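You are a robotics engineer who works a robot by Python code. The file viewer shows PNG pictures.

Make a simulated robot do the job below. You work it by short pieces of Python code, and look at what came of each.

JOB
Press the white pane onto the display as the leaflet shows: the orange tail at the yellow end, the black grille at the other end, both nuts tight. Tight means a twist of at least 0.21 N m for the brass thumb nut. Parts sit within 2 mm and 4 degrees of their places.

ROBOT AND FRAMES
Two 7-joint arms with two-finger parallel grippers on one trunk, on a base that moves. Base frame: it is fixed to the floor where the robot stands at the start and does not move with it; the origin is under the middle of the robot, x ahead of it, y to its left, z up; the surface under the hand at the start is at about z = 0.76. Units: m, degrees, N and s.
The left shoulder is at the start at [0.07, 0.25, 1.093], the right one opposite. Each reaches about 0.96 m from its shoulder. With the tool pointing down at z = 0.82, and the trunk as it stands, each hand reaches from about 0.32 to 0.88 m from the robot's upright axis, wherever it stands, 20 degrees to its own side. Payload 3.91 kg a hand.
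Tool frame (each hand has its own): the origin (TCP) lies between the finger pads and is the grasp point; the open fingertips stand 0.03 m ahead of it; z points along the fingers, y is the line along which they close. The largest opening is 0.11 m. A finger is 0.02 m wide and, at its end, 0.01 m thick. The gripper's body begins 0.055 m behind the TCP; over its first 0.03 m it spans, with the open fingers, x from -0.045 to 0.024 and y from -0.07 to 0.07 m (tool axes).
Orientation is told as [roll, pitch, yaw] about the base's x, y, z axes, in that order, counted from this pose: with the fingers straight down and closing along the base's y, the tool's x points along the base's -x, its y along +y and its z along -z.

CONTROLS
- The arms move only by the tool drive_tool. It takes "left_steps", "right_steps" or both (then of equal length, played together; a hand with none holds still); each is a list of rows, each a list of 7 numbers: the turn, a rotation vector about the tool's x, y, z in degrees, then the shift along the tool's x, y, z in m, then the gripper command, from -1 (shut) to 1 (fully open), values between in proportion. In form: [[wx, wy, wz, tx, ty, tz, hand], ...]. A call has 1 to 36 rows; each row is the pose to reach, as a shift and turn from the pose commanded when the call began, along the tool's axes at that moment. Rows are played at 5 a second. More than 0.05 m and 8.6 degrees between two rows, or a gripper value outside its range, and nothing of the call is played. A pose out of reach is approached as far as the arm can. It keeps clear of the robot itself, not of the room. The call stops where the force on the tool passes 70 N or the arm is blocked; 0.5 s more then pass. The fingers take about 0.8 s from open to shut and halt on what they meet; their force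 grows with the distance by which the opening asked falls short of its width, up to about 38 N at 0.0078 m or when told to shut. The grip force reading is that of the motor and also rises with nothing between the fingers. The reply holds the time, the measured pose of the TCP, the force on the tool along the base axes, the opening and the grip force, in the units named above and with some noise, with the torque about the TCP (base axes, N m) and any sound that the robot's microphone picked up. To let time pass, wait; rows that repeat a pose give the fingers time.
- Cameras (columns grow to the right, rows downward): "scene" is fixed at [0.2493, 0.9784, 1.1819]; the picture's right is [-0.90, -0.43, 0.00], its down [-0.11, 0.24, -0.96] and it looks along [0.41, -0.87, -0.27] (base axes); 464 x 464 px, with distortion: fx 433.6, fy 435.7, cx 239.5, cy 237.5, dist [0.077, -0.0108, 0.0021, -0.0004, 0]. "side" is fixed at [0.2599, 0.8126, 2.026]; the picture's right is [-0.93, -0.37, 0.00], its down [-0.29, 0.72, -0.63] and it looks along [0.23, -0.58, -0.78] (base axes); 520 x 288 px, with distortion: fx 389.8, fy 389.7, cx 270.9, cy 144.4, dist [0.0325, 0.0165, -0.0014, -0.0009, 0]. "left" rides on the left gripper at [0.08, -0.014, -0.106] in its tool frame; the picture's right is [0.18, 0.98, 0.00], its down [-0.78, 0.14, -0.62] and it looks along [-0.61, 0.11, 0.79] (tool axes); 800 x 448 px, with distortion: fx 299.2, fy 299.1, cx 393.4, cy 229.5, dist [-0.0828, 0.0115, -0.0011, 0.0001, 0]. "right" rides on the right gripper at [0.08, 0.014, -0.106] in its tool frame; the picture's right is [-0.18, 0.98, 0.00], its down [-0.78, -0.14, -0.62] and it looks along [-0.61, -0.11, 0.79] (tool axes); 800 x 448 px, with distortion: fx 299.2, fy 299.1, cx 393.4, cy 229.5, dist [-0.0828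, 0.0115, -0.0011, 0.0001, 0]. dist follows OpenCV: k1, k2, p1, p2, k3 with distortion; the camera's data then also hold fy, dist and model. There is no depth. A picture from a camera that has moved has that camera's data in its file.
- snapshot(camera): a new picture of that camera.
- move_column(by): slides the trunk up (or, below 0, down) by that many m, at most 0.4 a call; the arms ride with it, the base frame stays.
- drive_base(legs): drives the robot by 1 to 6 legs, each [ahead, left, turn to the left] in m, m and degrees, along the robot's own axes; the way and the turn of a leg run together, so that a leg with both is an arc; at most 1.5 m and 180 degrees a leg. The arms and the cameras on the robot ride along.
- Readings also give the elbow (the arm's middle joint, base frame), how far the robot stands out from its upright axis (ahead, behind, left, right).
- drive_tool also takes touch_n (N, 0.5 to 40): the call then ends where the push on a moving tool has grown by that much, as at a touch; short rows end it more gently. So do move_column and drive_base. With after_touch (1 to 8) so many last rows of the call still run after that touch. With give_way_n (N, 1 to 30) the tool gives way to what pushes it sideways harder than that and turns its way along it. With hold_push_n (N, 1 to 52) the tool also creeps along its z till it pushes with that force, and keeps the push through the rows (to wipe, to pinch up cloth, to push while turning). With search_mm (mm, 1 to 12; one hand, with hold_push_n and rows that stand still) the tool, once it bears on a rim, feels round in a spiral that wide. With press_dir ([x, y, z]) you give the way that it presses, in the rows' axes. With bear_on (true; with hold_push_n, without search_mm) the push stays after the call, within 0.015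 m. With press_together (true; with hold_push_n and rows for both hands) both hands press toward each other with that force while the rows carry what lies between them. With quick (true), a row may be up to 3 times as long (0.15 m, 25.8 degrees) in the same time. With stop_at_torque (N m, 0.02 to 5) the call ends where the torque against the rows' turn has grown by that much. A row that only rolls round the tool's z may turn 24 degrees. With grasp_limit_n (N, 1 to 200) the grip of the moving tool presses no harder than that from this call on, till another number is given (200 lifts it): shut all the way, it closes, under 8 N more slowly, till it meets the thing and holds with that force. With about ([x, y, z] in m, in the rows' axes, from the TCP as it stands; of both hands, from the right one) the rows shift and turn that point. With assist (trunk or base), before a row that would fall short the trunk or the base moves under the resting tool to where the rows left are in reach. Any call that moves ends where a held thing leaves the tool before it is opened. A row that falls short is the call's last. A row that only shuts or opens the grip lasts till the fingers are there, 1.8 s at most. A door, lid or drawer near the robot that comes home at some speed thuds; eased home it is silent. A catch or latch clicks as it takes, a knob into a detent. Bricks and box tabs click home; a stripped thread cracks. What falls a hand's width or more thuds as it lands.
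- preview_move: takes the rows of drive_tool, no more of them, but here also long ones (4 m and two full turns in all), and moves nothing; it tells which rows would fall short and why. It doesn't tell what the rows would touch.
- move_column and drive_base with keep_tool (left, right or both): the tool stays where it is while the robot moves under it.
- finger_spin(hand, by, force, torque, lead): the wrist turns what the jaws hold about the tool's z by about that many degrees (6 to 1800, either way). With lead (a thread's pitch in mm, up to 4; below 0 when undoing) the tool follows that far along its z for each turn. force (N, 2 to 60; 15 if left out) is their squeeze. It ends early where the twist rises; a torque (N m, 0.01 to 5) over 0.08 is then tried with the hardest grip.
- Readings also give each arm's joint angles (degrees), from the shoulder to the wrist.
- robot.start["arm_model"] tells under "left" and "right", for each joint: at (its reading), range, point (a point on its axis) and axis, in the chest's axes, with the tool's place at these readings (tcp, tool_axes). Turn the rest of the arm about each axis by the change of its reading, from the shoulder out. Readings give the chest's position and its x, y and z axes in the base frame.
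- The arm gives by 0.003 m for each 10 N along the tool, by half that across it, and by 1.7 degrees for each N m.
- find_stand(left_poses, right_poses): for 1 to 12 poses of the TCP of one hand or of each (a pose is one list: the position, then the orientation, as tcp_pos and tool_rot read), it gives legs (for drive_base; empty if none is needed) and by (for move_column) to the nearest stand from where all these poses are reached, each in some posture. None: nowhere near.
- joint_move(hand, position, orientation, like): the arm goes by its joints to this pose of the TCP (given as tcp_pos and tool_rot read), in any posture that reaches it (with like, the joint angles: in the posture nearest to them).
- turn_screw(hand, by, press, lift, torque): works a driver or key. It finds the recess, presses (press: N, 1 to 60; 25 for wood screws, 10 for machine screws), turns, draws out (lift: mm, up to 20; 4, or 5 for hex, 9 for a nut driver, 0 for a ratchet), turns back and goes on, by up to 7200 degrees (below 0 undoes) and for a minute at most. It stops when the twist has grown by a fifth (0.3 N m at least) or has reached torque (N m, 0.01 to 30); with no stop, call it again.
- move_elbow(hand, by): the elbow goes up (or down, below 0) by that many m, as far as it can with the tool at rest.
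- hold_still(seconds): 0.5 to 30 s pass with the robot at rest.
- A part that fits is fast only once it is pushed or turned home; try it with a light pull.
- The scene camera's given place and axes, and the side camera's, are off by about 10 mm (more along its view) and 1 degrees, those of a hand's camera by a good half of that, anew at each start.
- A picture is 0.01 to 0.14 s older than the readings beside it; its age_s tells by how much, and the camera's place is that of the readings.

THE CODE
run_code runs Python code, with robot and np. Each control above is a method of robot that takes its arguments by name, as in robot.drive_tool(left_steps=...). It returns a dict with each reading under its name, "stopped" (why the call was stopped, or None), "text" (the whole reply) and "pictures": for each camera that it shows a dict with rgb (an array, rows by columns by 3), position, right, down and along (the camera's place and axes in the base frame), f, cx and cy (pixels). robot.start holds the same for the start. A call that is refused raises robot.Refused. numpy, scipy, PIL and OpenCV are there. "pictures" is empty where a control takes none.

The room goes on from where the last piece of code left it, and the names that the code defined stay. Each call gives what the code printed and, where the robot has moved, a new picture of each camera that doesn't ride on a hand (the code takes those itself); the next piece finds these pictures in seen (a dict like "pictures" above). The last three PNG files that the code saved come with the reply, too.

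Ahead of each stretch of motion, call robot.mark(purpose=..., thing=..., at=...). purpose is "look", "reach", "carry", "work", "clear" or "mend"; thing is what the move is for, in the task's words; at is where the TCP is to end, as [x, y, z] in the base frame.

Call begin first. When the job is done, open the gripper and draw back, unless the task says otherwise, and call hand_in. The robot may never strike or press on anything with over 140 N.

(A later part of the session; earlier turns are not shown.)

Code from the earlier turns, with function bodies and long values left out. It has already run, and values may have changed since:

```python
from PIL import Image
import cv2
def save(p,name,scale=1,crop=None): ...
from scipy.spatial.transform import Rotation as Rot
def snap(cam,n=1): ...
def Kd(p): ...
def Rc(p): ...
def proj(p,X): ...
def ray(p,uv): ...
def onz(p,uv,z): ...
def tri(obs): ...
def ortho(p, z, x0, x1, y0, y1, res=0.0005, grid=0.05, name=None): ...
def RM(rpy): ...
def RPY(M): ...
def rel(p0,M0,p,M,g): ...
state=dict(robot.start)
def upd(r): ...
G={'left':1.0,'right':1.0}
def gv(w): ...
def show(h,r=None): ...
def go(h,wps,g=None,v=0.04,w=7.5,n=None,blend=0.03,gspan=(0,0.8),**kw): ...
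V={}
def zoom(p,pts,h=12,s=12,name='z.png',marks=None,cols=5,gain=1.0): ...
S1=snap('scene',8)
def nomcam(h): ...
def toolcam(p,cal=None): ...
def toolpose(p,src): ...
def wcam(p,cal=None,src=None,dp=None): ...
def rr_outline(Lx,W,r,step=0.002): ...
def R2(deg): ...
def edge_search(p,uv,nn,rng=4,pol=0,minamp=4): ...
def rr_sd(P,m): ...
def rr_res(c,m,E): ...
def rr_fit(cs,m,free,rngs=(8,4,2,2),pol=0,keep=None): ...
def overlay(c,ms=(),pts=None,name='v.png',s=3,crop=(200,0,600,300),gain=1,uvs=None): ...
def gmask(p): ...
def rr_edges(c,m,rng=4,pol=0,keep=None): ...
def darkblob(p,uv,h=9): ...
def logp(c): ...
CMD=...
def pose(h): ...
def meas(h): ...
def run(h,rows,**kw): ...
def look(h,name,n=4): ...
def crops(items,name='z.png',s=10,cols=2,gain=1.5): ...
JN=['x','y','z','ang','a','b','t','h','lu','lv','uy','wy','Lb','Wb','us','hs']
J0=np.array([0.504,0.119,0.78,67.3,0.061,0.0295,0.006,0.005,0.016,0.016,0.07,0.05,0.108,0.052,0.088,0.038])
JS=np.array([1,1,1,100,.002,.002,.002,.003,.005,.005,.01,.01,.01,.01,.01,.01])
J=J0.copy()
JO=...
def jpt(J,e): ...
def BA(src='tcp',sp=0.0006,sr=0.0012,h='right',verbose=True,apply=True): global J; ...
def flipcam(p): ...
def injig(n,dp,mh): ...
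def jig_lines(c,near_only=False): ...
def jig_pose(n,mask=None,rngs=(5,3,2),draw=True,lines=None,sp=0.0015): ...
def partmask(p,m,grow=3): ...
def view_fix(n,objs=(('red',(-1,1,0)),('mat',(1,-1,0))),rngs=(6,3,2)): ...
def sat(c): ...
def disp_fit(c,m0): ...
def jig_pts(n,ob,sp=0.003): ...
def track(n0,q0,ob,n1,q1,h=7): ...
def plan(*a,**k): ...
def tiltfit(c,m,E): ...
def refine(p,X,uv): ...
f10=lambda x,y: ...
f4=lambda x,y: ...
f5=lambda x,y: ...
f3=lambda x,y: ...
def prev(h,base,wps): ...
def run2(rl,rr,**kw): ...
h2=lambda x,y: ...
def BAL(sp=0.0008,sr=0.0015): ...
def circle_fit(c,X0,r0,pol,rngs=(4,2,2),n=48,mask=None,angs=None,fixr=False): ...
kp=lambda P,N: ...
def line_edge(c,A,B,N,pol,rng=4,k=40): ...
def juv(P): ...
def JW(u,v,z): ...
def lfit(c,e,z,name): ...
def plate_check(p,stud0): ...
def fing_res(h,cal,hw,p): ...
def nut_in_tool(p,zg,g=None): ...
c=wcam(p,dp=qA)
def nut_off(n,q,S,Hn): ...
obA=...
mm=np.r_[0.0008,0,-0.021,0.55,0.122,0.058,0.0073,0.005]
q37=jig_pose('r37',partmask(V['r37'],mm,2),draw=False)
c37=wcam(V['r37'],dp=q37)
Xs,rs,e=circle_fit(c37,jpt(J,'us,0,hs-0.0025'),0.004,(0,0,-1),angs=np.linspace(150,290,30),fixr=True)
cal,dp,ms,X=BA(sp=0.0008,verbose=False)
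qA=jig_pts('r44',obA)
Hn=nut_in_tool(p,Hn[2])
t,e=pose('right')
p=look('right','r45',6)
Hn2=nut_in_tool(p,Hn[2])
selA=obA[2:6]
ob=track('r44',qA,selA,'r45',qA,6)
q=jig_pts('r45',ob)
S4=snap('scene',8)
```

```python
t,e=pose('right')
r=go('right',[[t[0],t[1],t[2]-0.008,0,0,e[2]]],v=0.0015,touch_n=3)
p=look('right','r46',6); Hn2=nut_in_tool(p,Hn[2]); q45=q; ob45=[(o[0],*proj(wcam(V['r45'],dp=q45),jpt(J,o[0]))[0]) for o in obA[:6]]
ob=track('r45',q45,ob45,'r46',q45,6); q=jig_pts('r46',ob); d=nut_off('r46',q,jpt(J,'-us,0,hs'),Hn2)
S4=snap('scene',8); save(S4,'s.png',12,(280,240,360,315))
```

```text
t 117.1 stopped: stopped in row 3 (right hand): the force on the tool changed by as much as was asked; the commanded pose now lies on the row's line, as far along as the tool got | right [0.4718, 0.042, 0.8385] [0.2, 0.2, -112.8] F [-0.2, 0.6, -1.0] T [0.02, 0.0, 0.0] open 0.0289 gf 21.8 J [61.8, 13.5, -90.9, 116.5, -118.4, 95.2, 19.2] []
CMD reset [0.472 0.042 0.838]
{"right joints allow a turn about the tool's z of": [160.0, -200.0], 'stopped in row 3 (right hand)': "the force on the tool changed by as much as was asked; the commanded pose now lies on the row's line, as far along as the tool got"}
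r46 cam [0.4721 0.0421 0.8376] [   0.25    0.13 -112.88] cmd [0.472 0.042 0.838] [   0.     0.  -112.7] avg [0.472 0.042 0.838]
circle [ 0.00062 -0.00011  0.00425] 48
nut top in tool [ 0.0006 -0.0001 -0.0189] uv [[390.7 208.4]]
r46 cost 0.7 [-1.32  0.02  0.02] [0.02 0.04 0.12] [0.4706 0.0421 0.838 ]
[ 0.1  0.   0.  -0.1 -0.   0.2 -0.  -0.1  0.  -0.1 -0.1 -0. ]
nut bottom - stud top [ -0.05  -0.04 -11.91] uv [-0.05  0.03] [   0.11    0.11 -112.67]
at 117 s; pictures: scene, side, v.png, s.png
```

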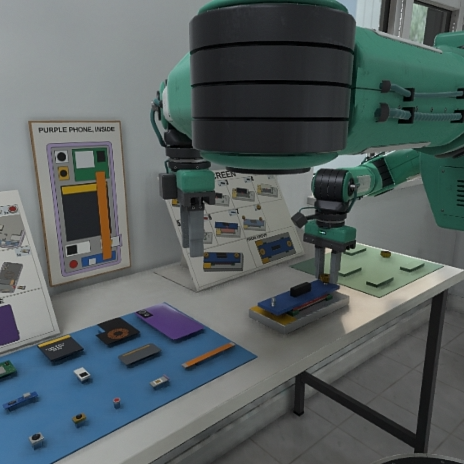

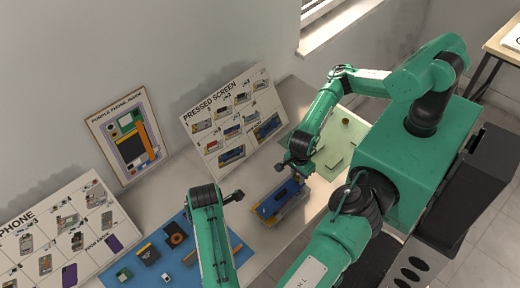

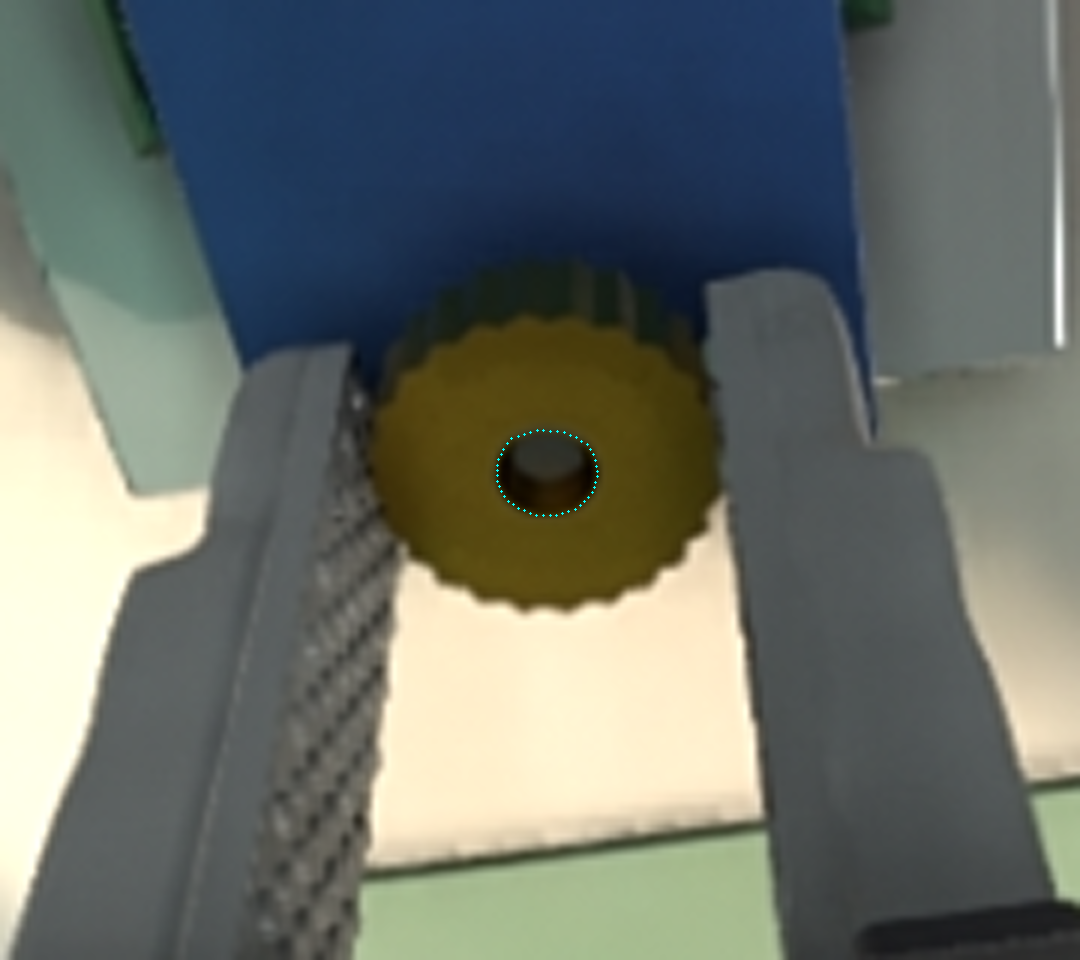

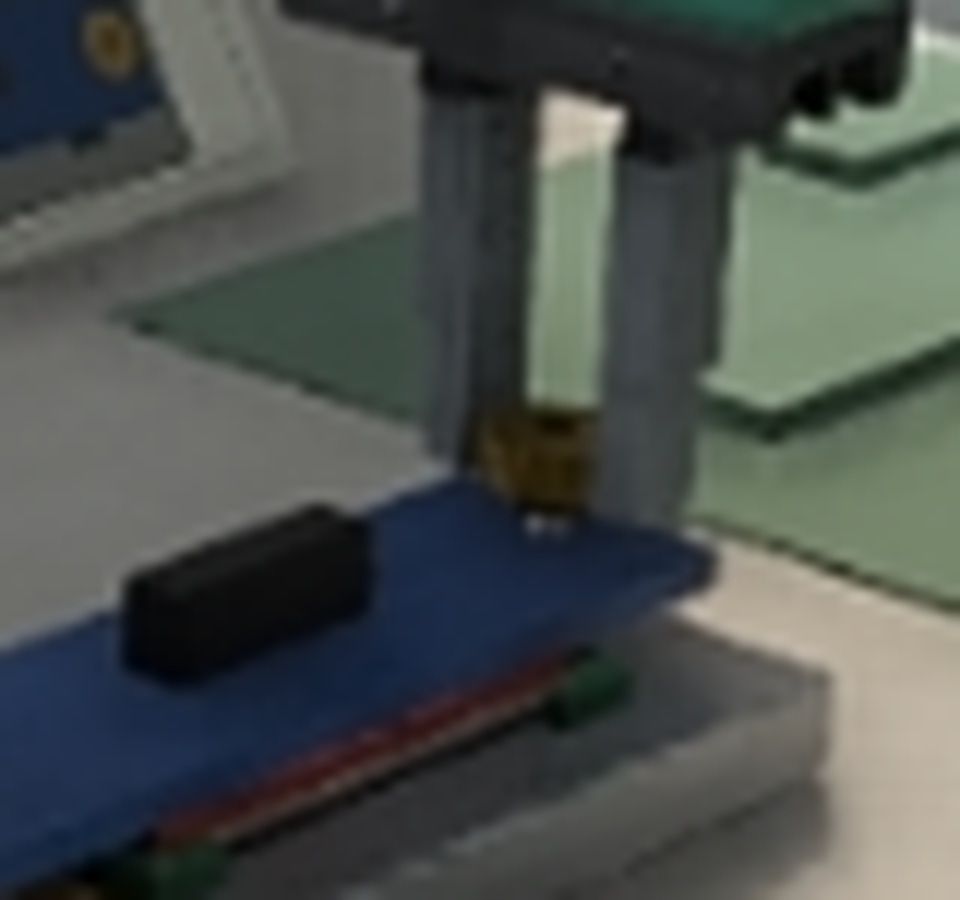

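```python
robot.mark(purpose='work',thing='brass thumb nut',at=[0.471,0.0425,0.833])
r=upd(robot.finger_spin(hand='right',by=1800,force=15,lead=1.25,torque=0.06)); print(r['text'])
CMD['right']=meas('right'); G['right']=gv(state['right_opening'])
p=look('right','r47',6); save(p,'r.png',4,(240,0,540,300))
S4=snap('scene',8); save(S4,'s.png',10,(240,240,360,340))
```

```text
clock: 183.6
left_tcp_pos: [0.6001, 0.4197, 0.9994]
left_tool_rot: [0.0, 0.5, 45.3]
left_force: [-0.1, 0.2, 0.7]
left_mean force: [-0.37, 0.03, 0.04]
left_wrist_torque: [0.02, 0.0, 0.0]
left_opening: 0.0405
left_grip_force: 0.0
left_joint angles: [61.8, 92.3, -62.3, 129.6, 90.8, -88.7, 98.3]
left_elbow: [0.3543, 0.7028, 1.1983]
right_tcp_pos: [0.4707, 0.0431, 0.8354]
right_tool_rot: [0.4, 0.2, -142.6]
right_force: [0.0, -0.1, -0.1]
right_mean force: [-0.24, -0.61, -0.02]
right_wrist_torque: [0.01, -0.02, -0.03]
right_opening: 0.0459
right_grip_force: 0.1
right_joint angles: [62.8, 13.2, -92.3, 116.2, -118.2, 94.1, 49.5]
right_elbow: [0.4282, -0.3261, 1.0089]
trunk travel left (down, up): [-0.626, 0.314]
robot x, y, heading: [0.1081, 0.0958, -15.8]
stands out: [0.501, 0.29, 0.726, 0.384]
chest position: [0.1147, 0.098, 1.19]
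chest axes: [[0.9638, -0.2667, -0.0028], [0.2667, 0.9638, -0.0018], [0.0032, 0.001, 1.0]]
fingers rolled: 1470.0
strokes: 11
r47 cam [0.4715 0.0433 0.834 ] [   0.35    0.15 -142.57] cmd [0.4711 0.0432 0.8347] [   0.37    0.18 -142.58] avg [0.4711 0.0432 0.8347]
at 184 s; pictures: scene, side, r.png, s.png
```

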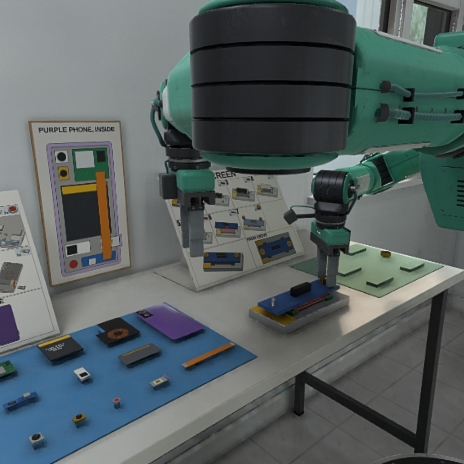

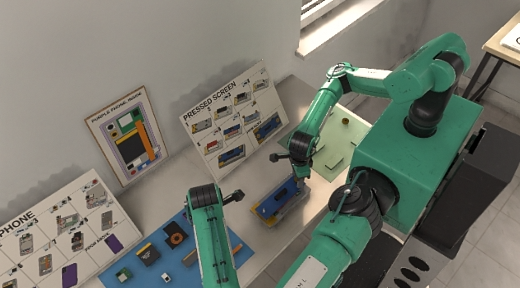

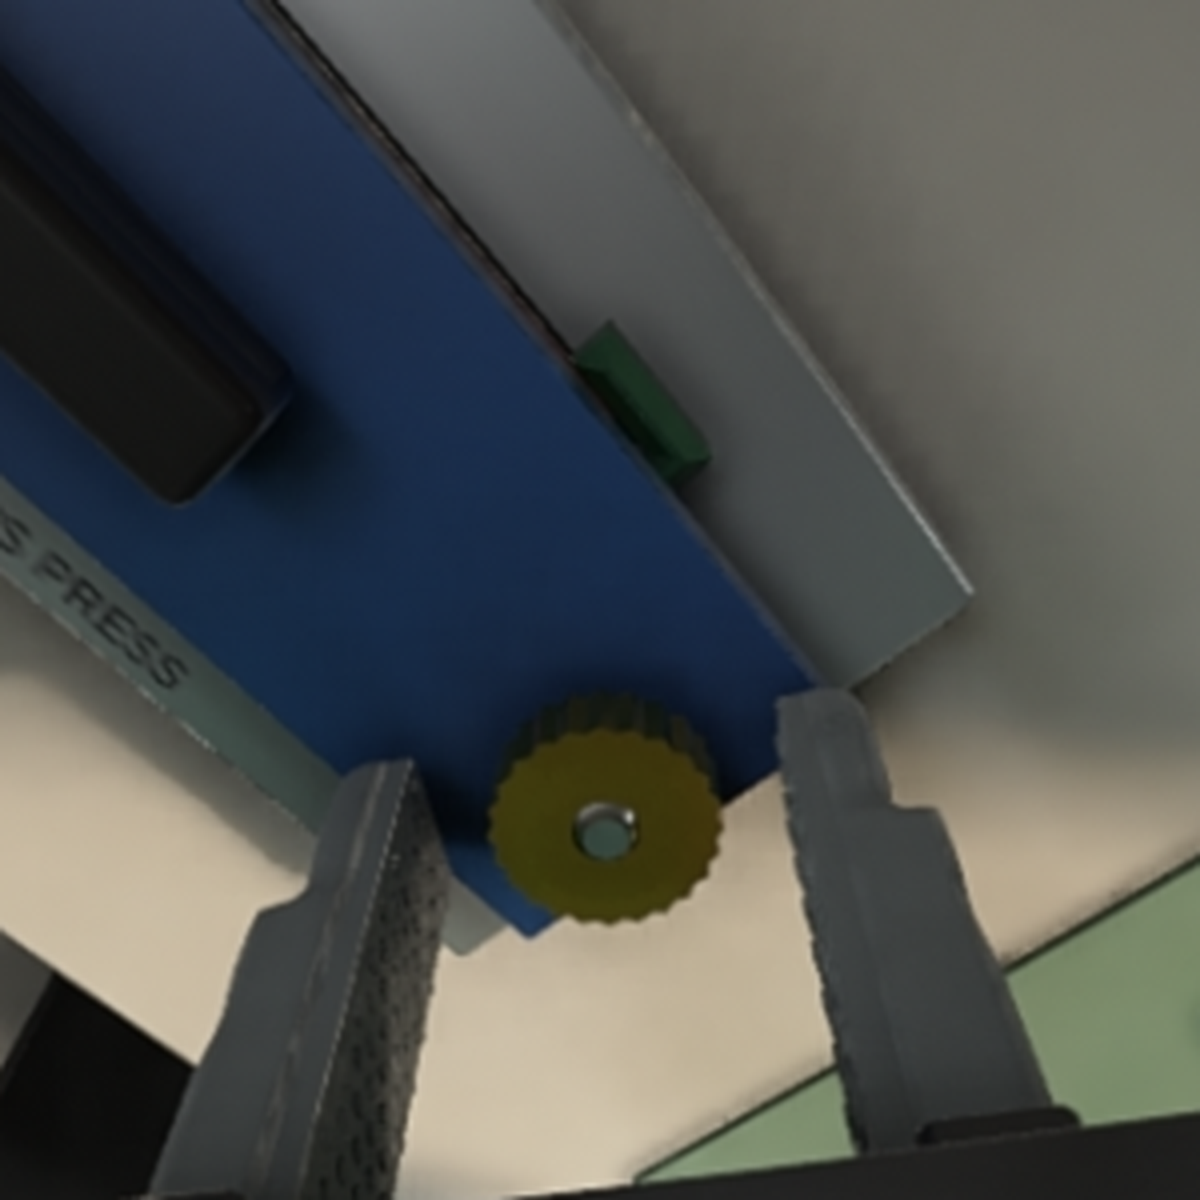

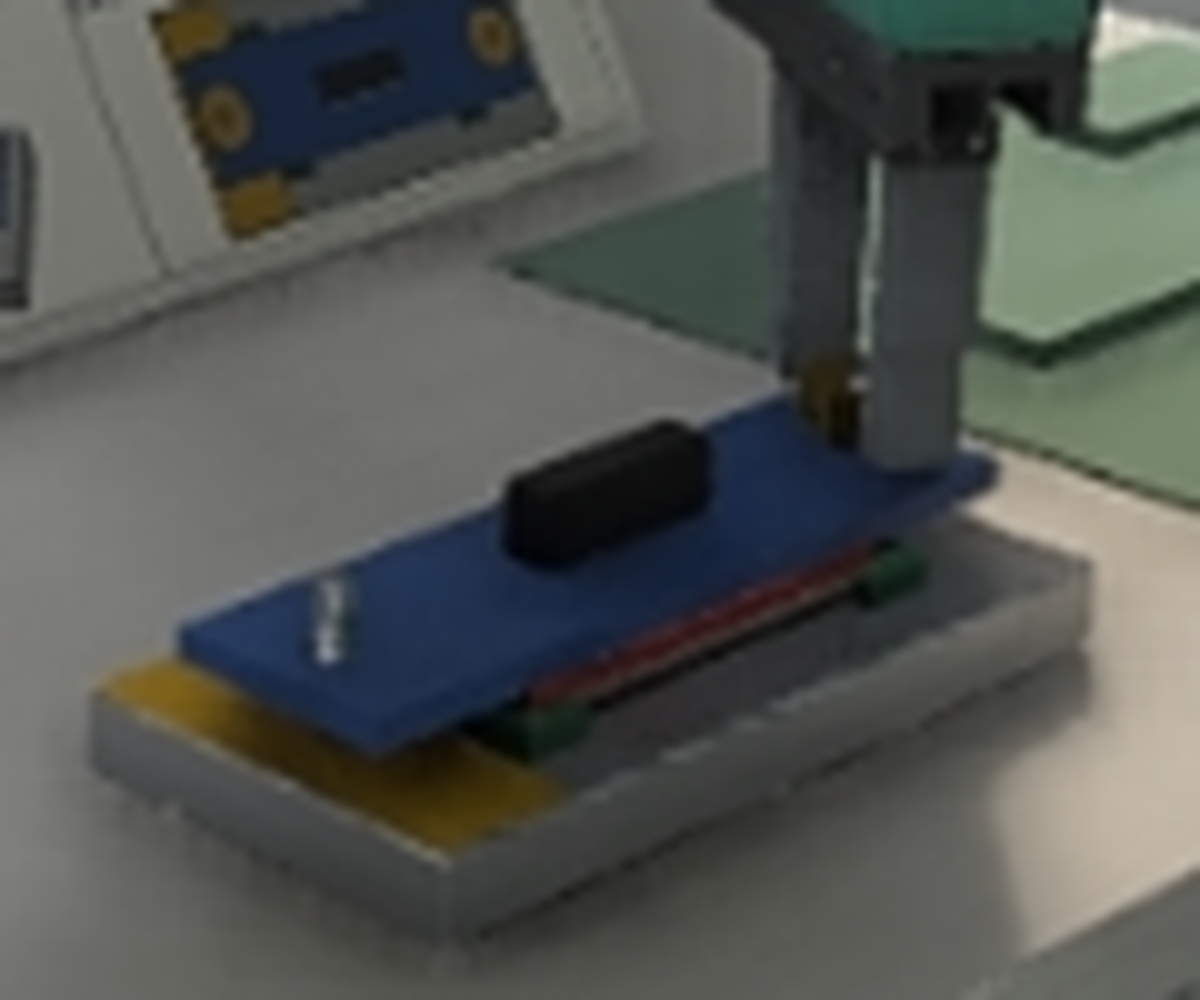

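```python
print({k:v for k,v in r.items() if k not in robot.start})
print(r['stopped'])
r=upd(robot.finger_spin(hand='right',by=900,force=15,lead=1.0,torque=0.06)); show('right',r); print({k:v for k,v in r.items() if k not in robot.start})
CMD['right']=meas('right'); G['right']=gv(state['right_opening'])
p=look('right','r48',6); save(p,'r.png',4,(240,0,540,300))
S4=snap('scene',8); save(S4,'s.png',10,(240,240,360,340))
```

```text
{'left_mean force': [-0.37, 0.03, 0.04], 'right_mean force': [-0.24, -0.61, -0.02], 'fingers rolled': 1470.0, 'strokes': 11}
None
t 209.6 stopped: the twist at the wrist rose to the torque asked for | right [0.4707, 0.0431, 0.8349] [0.5, 0.1, -122.1] F [-0.8, 0.4, 0.1] T [-0.02, -0.02, -0.01] open 0.0445 gf 0.2 J [66.3, 13.0, -95.7, 116.1, -116.1, 90.8, 30.8] []
{'left_mean force': [0.25, -0.04, -0.03], 'right_mean force': [-0.02, -0.26, -0.24], 'fingers rolled': 395.0, 'strokes': 5}
r48 cam [0.4718 0.0419 0.8337] [   0.48   -0.01 -122.12] cmd [0.4713 0.0425 0.8343] [   0.49    0.05 -122.11] avg [0.4713 0.0425 0.8343]
at 210 s; pictures: scene, side, r.png, s.png
```

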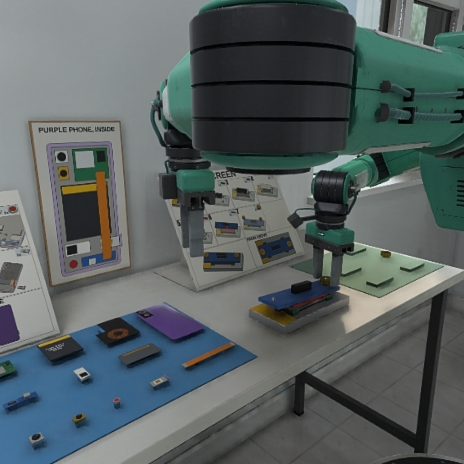

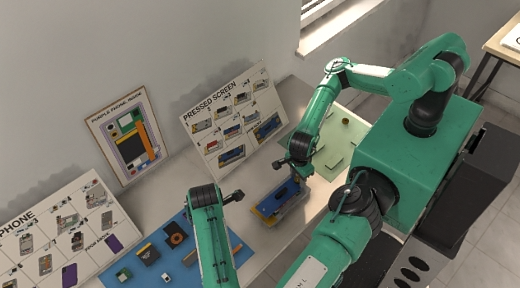

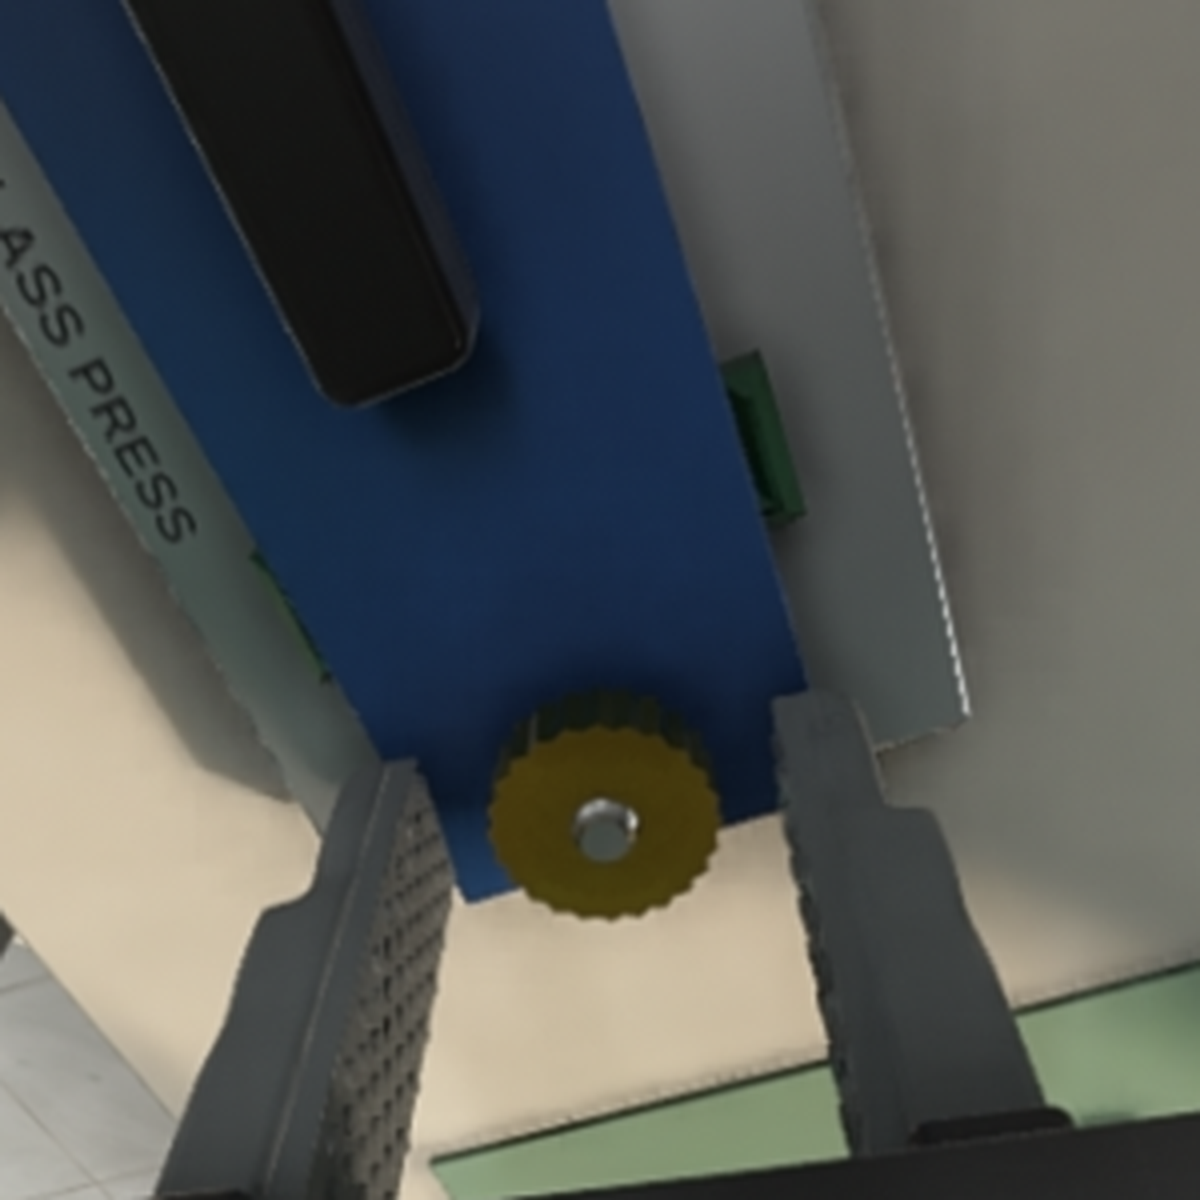

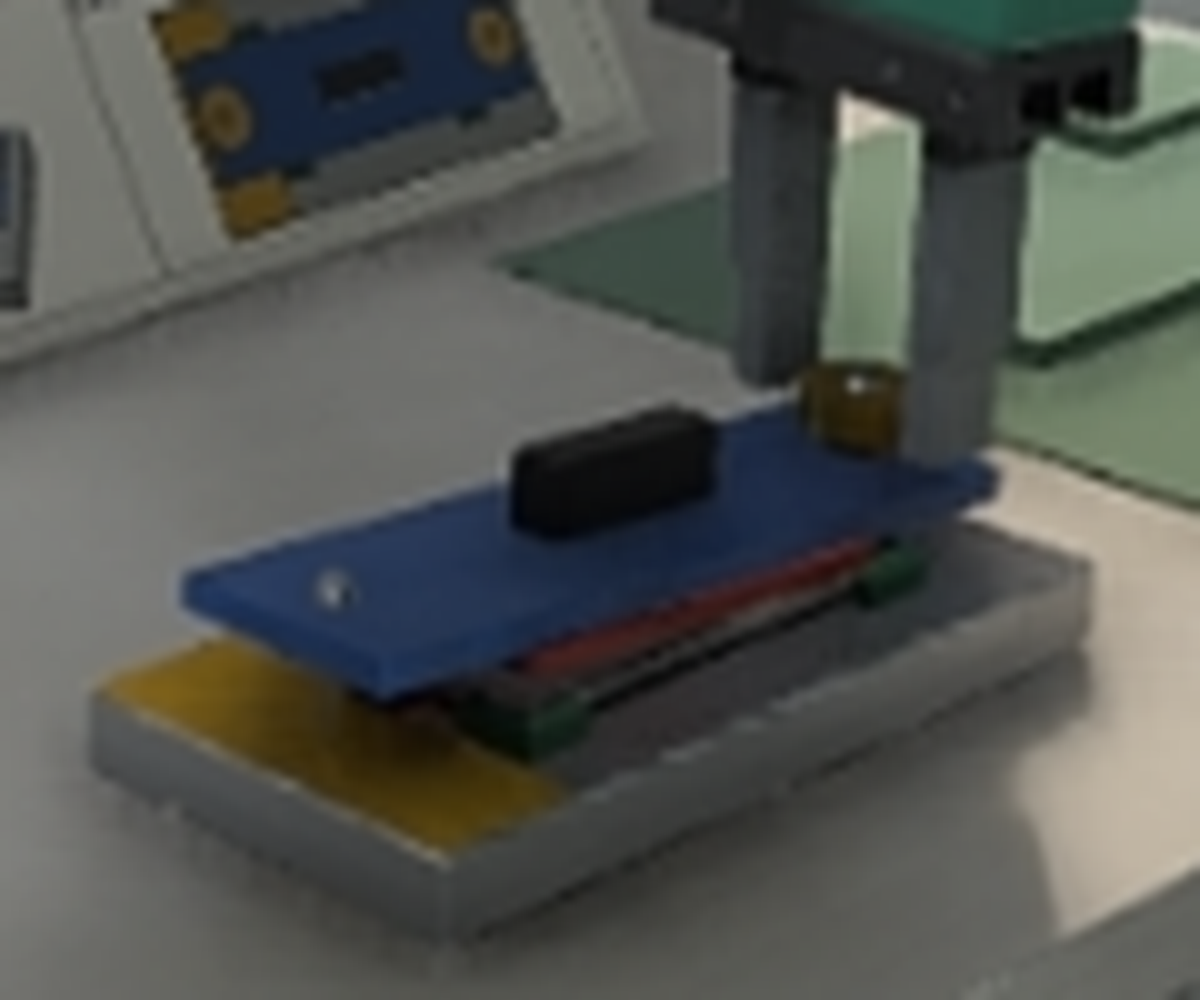

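```python
S_tilt=S4
robot.mark(purpose='mend',thing='brass thumb nut',at=[0.471,0.0425,0.835])
r=upd(robot.finger_spin(hand='right',by=-400,force=15,lead=-1.25)); show('right',r); print({k:v for k,v in r.items() if k not in robot.start})
CMD['right']=meas('right'); G['right']=gv(state['right_opening'])
p=look('right','r49',6); save(p,'r.png',3,(200,0,650,300))
S4=snap('scene',12)
crops([(S_tilt,(245,265,355,335)),(S4,(245,265,355,335))],s=10,cols=1,gain=1.6)
```

```text
t 227.8 stopped: None | right [0.4707, 0.0431, 0.8366] [1.0, -0.4, -81.5] F [-0.6, -0.4, -0.1] T [0.05, -0.01, 0.02] open 0.0445 gf 0.0 J [71.1, 12.4, -99.8, 116.6, -113.9, 86.6, -7.3] []
{'left_mean force': [-0.03, -0.19, -0.04], 'right_mean force': [-0.29, -0.19, -1.83], 'fingers rolled': -400.0, 'strokes': 4}
r49 cam [0.4725 0.0436 0.8375] [  0.93  -0.42 -81.59] cmd [0.4716 0.0433 0.837 ] [  0.96  -0.41 -81.54] avg [0.4716 0.0433 0.837 ]
at 228 s; pictures: scene, side, r.png, z.png
```

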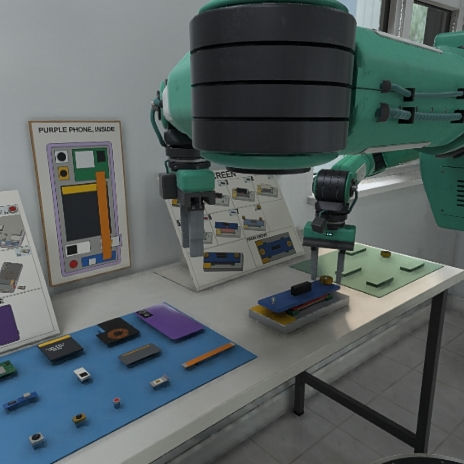

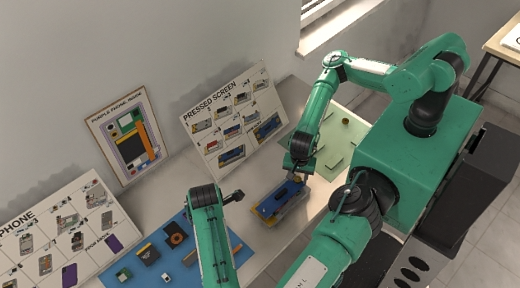

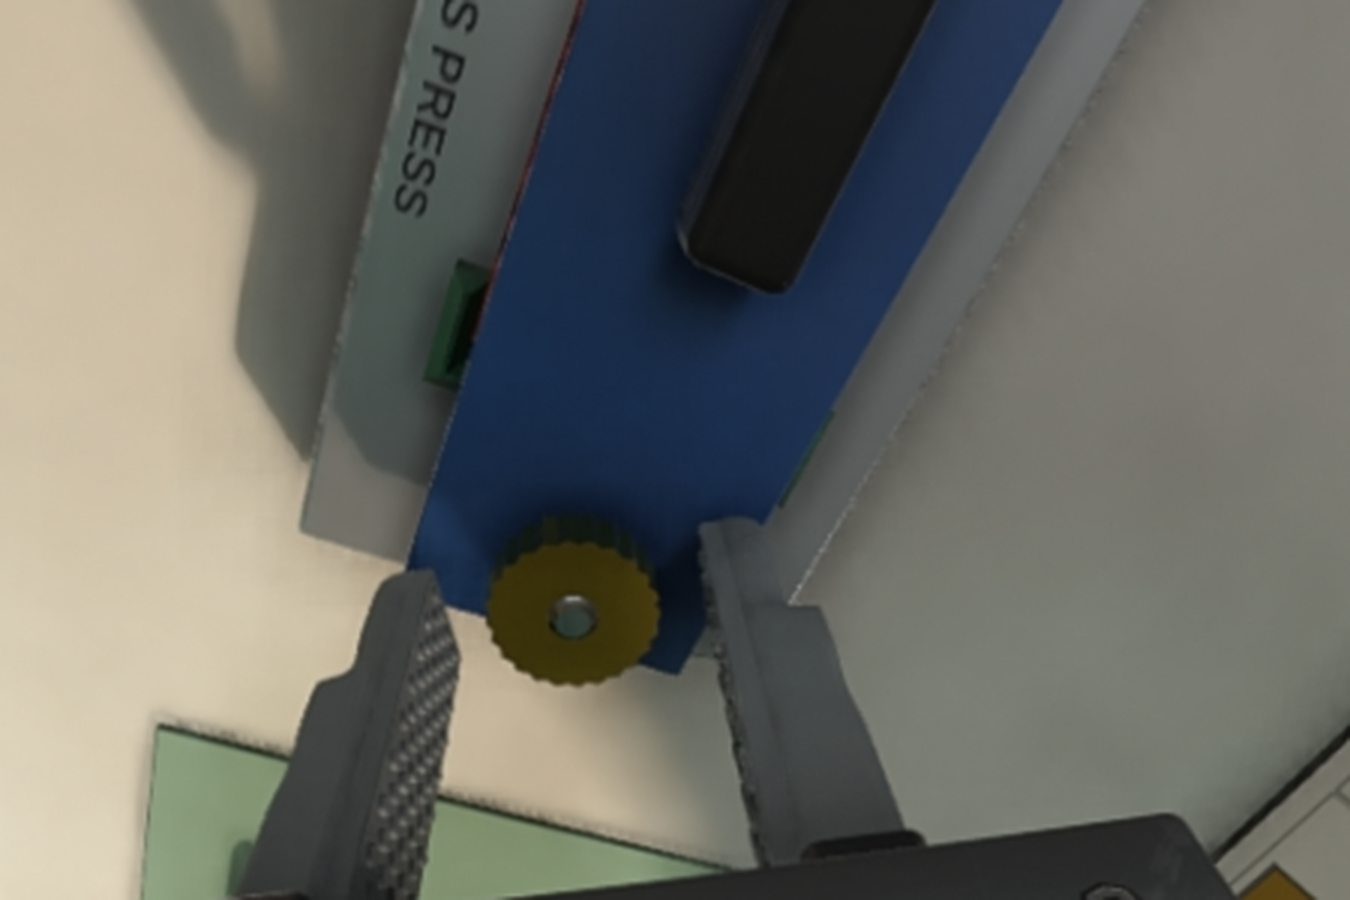

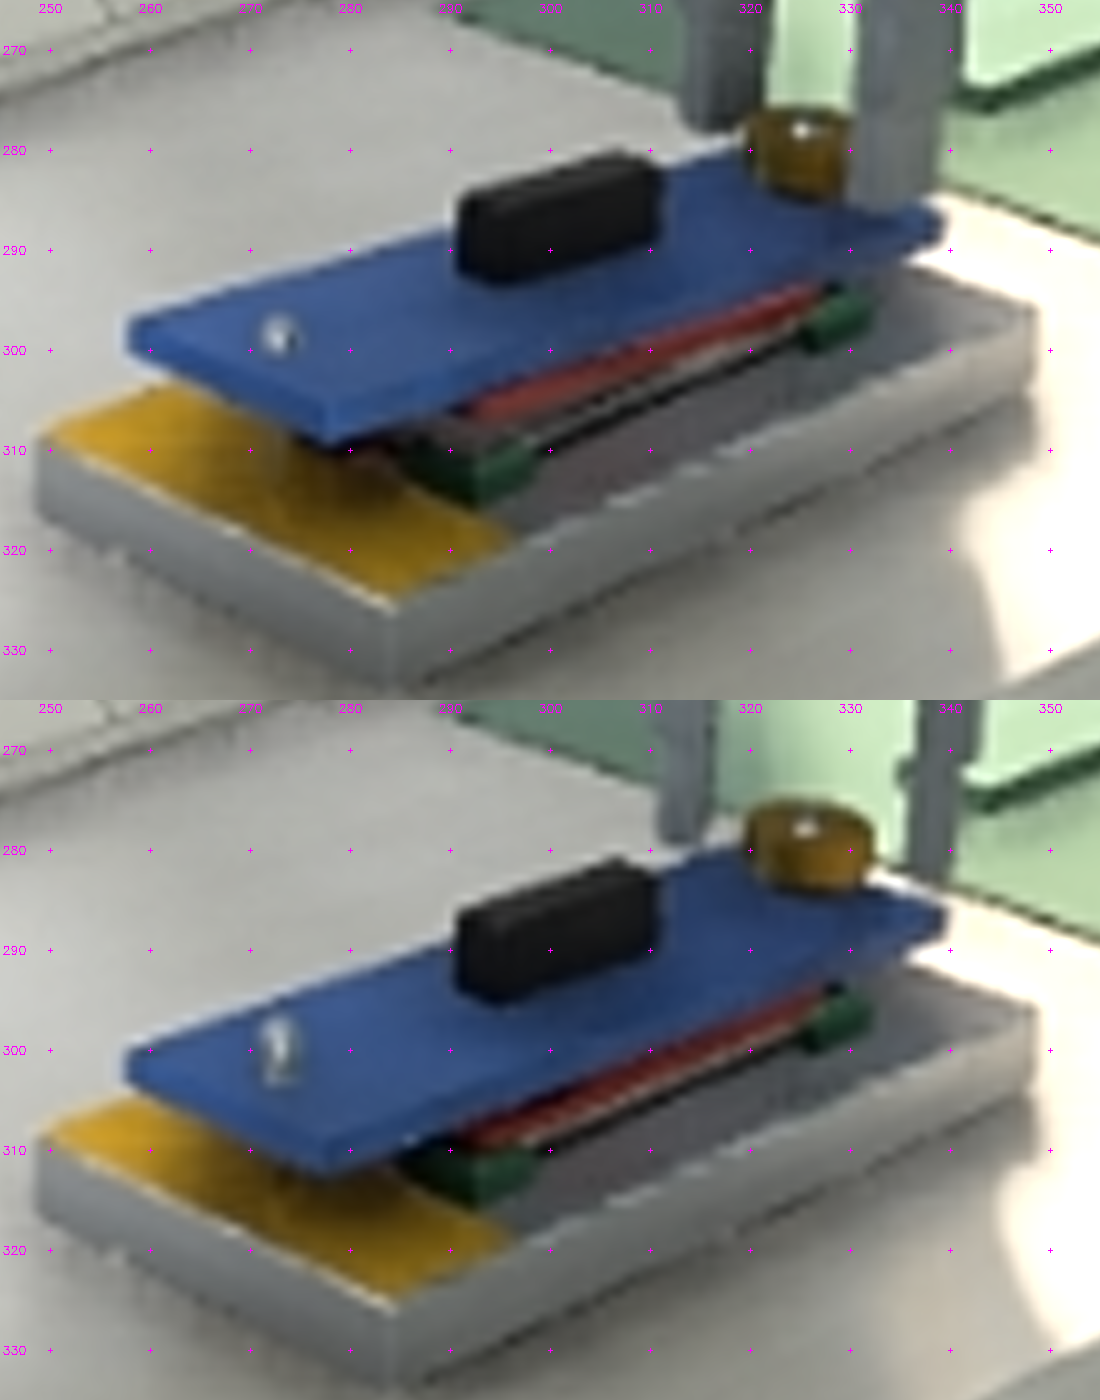

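```python
def nut_rel(n):
    p=V[n]; fc=flipcam(p); zs=0.8153-p['tcp'][2]
    St,rs,e=circle_fit(fc,onz(fc,[(390.7,208.5)],zs)[0],0.0031,(0,0,-1),angs=np.linspace(110,250,30),rngs=(3,2,2),fixr=True)
    O,ro,e2=circle_fit(fc,St,0.0146,(-0.5,0,1),angs=np.linspace(115,245,60),rngs=(4,2,2),fixr=True)
    dz=(O[0]-St[0])*(fc['position'][2]-zs)/(fc['position'][0]+0.0146)
    print(n,'stud in tool',St.round(4),'nut top below stud top by mm',round(dz*1000,2)); return St,dz
for n in('r47','r48','r49'): nut_rel(n)
crops([(V[n],(355,165,425,240)) for n in('r47','r48','r49')],cols=3,s=8,gain=1.5)
```

```text
circle [-0.00009 -0.00022  0.0031 ] 30
circle [ 0.00107 -0.00025  0.0146 ] 60
r47 stud in tool [-0.0001 -0.0002 -0.0194] nut top below stud top by mm 1.5
circle [-0.00032  0.       0.0031 ] 30
circle [ 0.00211 -0.00023  0.0146 ] 60
r48 stud in tool [-0.0003  0.     -0.019 ] nut top below stud top by mm 3.13
circle [-0.00018  0.00013  0.0031 ] 30
circle [0.00081 0.00012 0.0146 ] 60
r49 stud in tool [-0.0002  0.0001 -0.0217] nut top below stud top by mm 1.3
at 228 s; pictures: z.png
```

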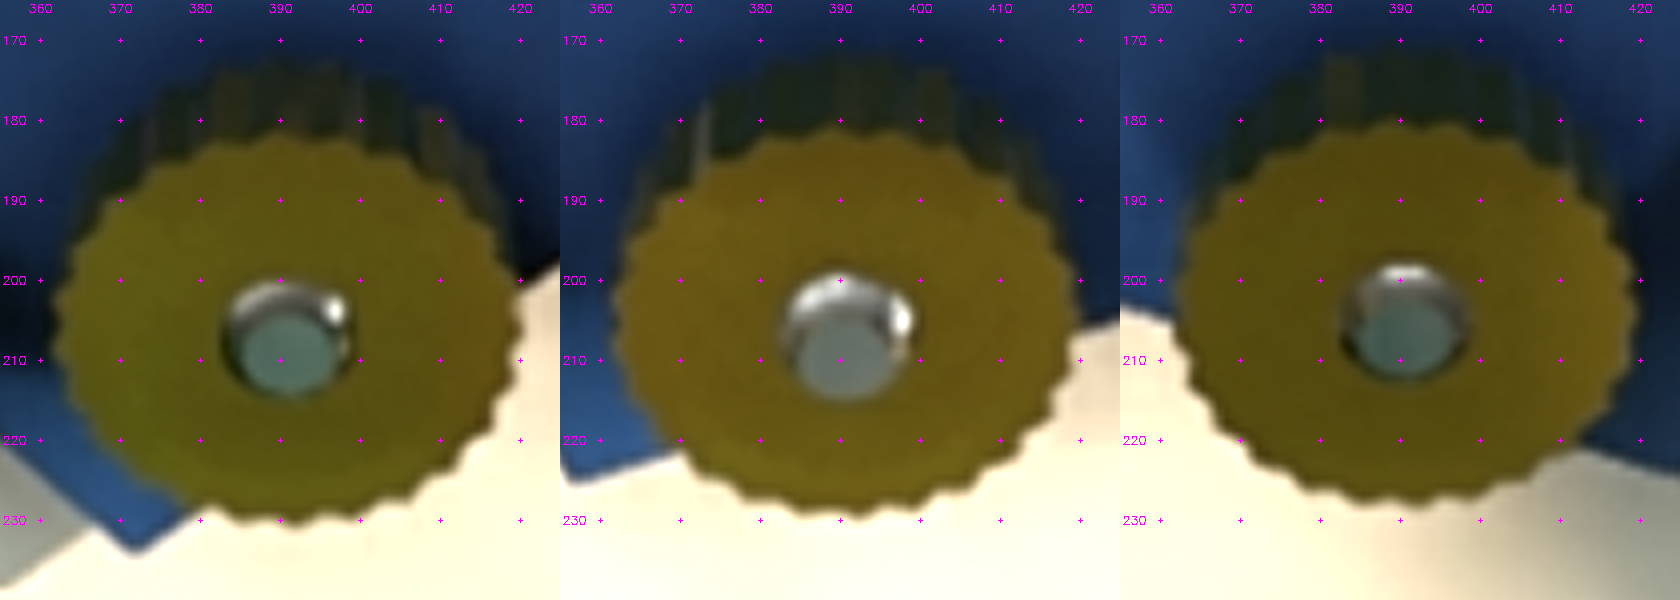

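```python
SC=refine(S1,[jpt(J,e) for e in('Lb,-Wb,0','Lb,Wb,0','-Lb,Wb,0','-Lb,-Wb,0','us,0,hs','-us,0,hs')],[f10(90,388),f10(450,565),f10(1095,265),f10(738,130),f10(337,275),f10(860,80)])
def lines_on(c,segs,crop,s,gain=1.5,draw=True):
    u0,v0,u1,v1=crop; X_,Y_=np.meshgrid(u0+np.arange((u1-u0)*s)/s,v0+np.arange((v1-v0)*s)/s)
    t=np.clip(cv2.remap(c['rgb'].astype(np.float32),X_.astype(np.float32),Y_.astype(np.float32),cv2.INTER_CUBIC)*gain,0,255).astype(np.uint8).copy()
    for A,B,col in (segs if draw else []):
        for u,v in proj(c,np.array(A)+(np.array(B)-A)*np.linspace(0,1,25)[:,None]): cv2.circle(t,(int(round((u-u0)*s)),int(round((v-v0)*s))),1,col,-1)
    return t
z0=J[2]
segs=[(JW(-.104,.029,z0+z),JW(.104,.029,z0+z),(0,255,255)) for z in(0.0115,0.018)]+[(JW(-.104,-.029,z0+.018),JW(.104,-.029,z0+.018),(0,255,255))]+[(JW(s*.104,-.029,z0+.018),JW(s*.104,.029,z0+.018),(0,255,255)) for s in(-1,1)]+[(JW(-.054,.029,z0+z),JW(.054,.029,z0+z),(255,255,0)) for z in(0,0.0068)]
sc=dict(SC); sc['rgb']=S4['rgb']
Image.fromarray(np.vstack([lines_on(sc,segs,(248,270,352,325),14),lines_on(sc,segs,(248,270,352,325),14,draw=False)])).save('z.png')
f3b=lambda x,y:(200+x/3-0.33,y/3-0.33)
ob49=[('-Lb,Wb,0',*f3b(300,531)),('-a-t,b+t,h',*f3b(423,380)),('lu-a,b+t,0',*f3b(458,259)),('-a-t,-b-t,h',*f3b(782,508)),('-us,0,hs',390.4,207.2)]
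q49=jig_pts('r49',ob49); c=wcam(V['r49'],dp=q49)
Image.fromarray(np.hstack([lines_on(c,segs,(325,0,415,160),8,2),lines_on(c,segs,(325,0,415,160),8,2,draw=False)])).save('z2.png')
```

```text
2.7387727609992396 [ 0.0069  0.0032 -0.001   0.007   0.0132 -0.0048]
r49 cost 2.1 [-0.66  0.13  0.39] [-0.05  0.07  0.11] [0.4709 0.0435 0.8374]
[ 0.2  0.5 -0.2  0.1  0.1 -0.4 -0.2 -0.   0.1 -0.2]
at 228 s; pictures: z.png, z2.png
```

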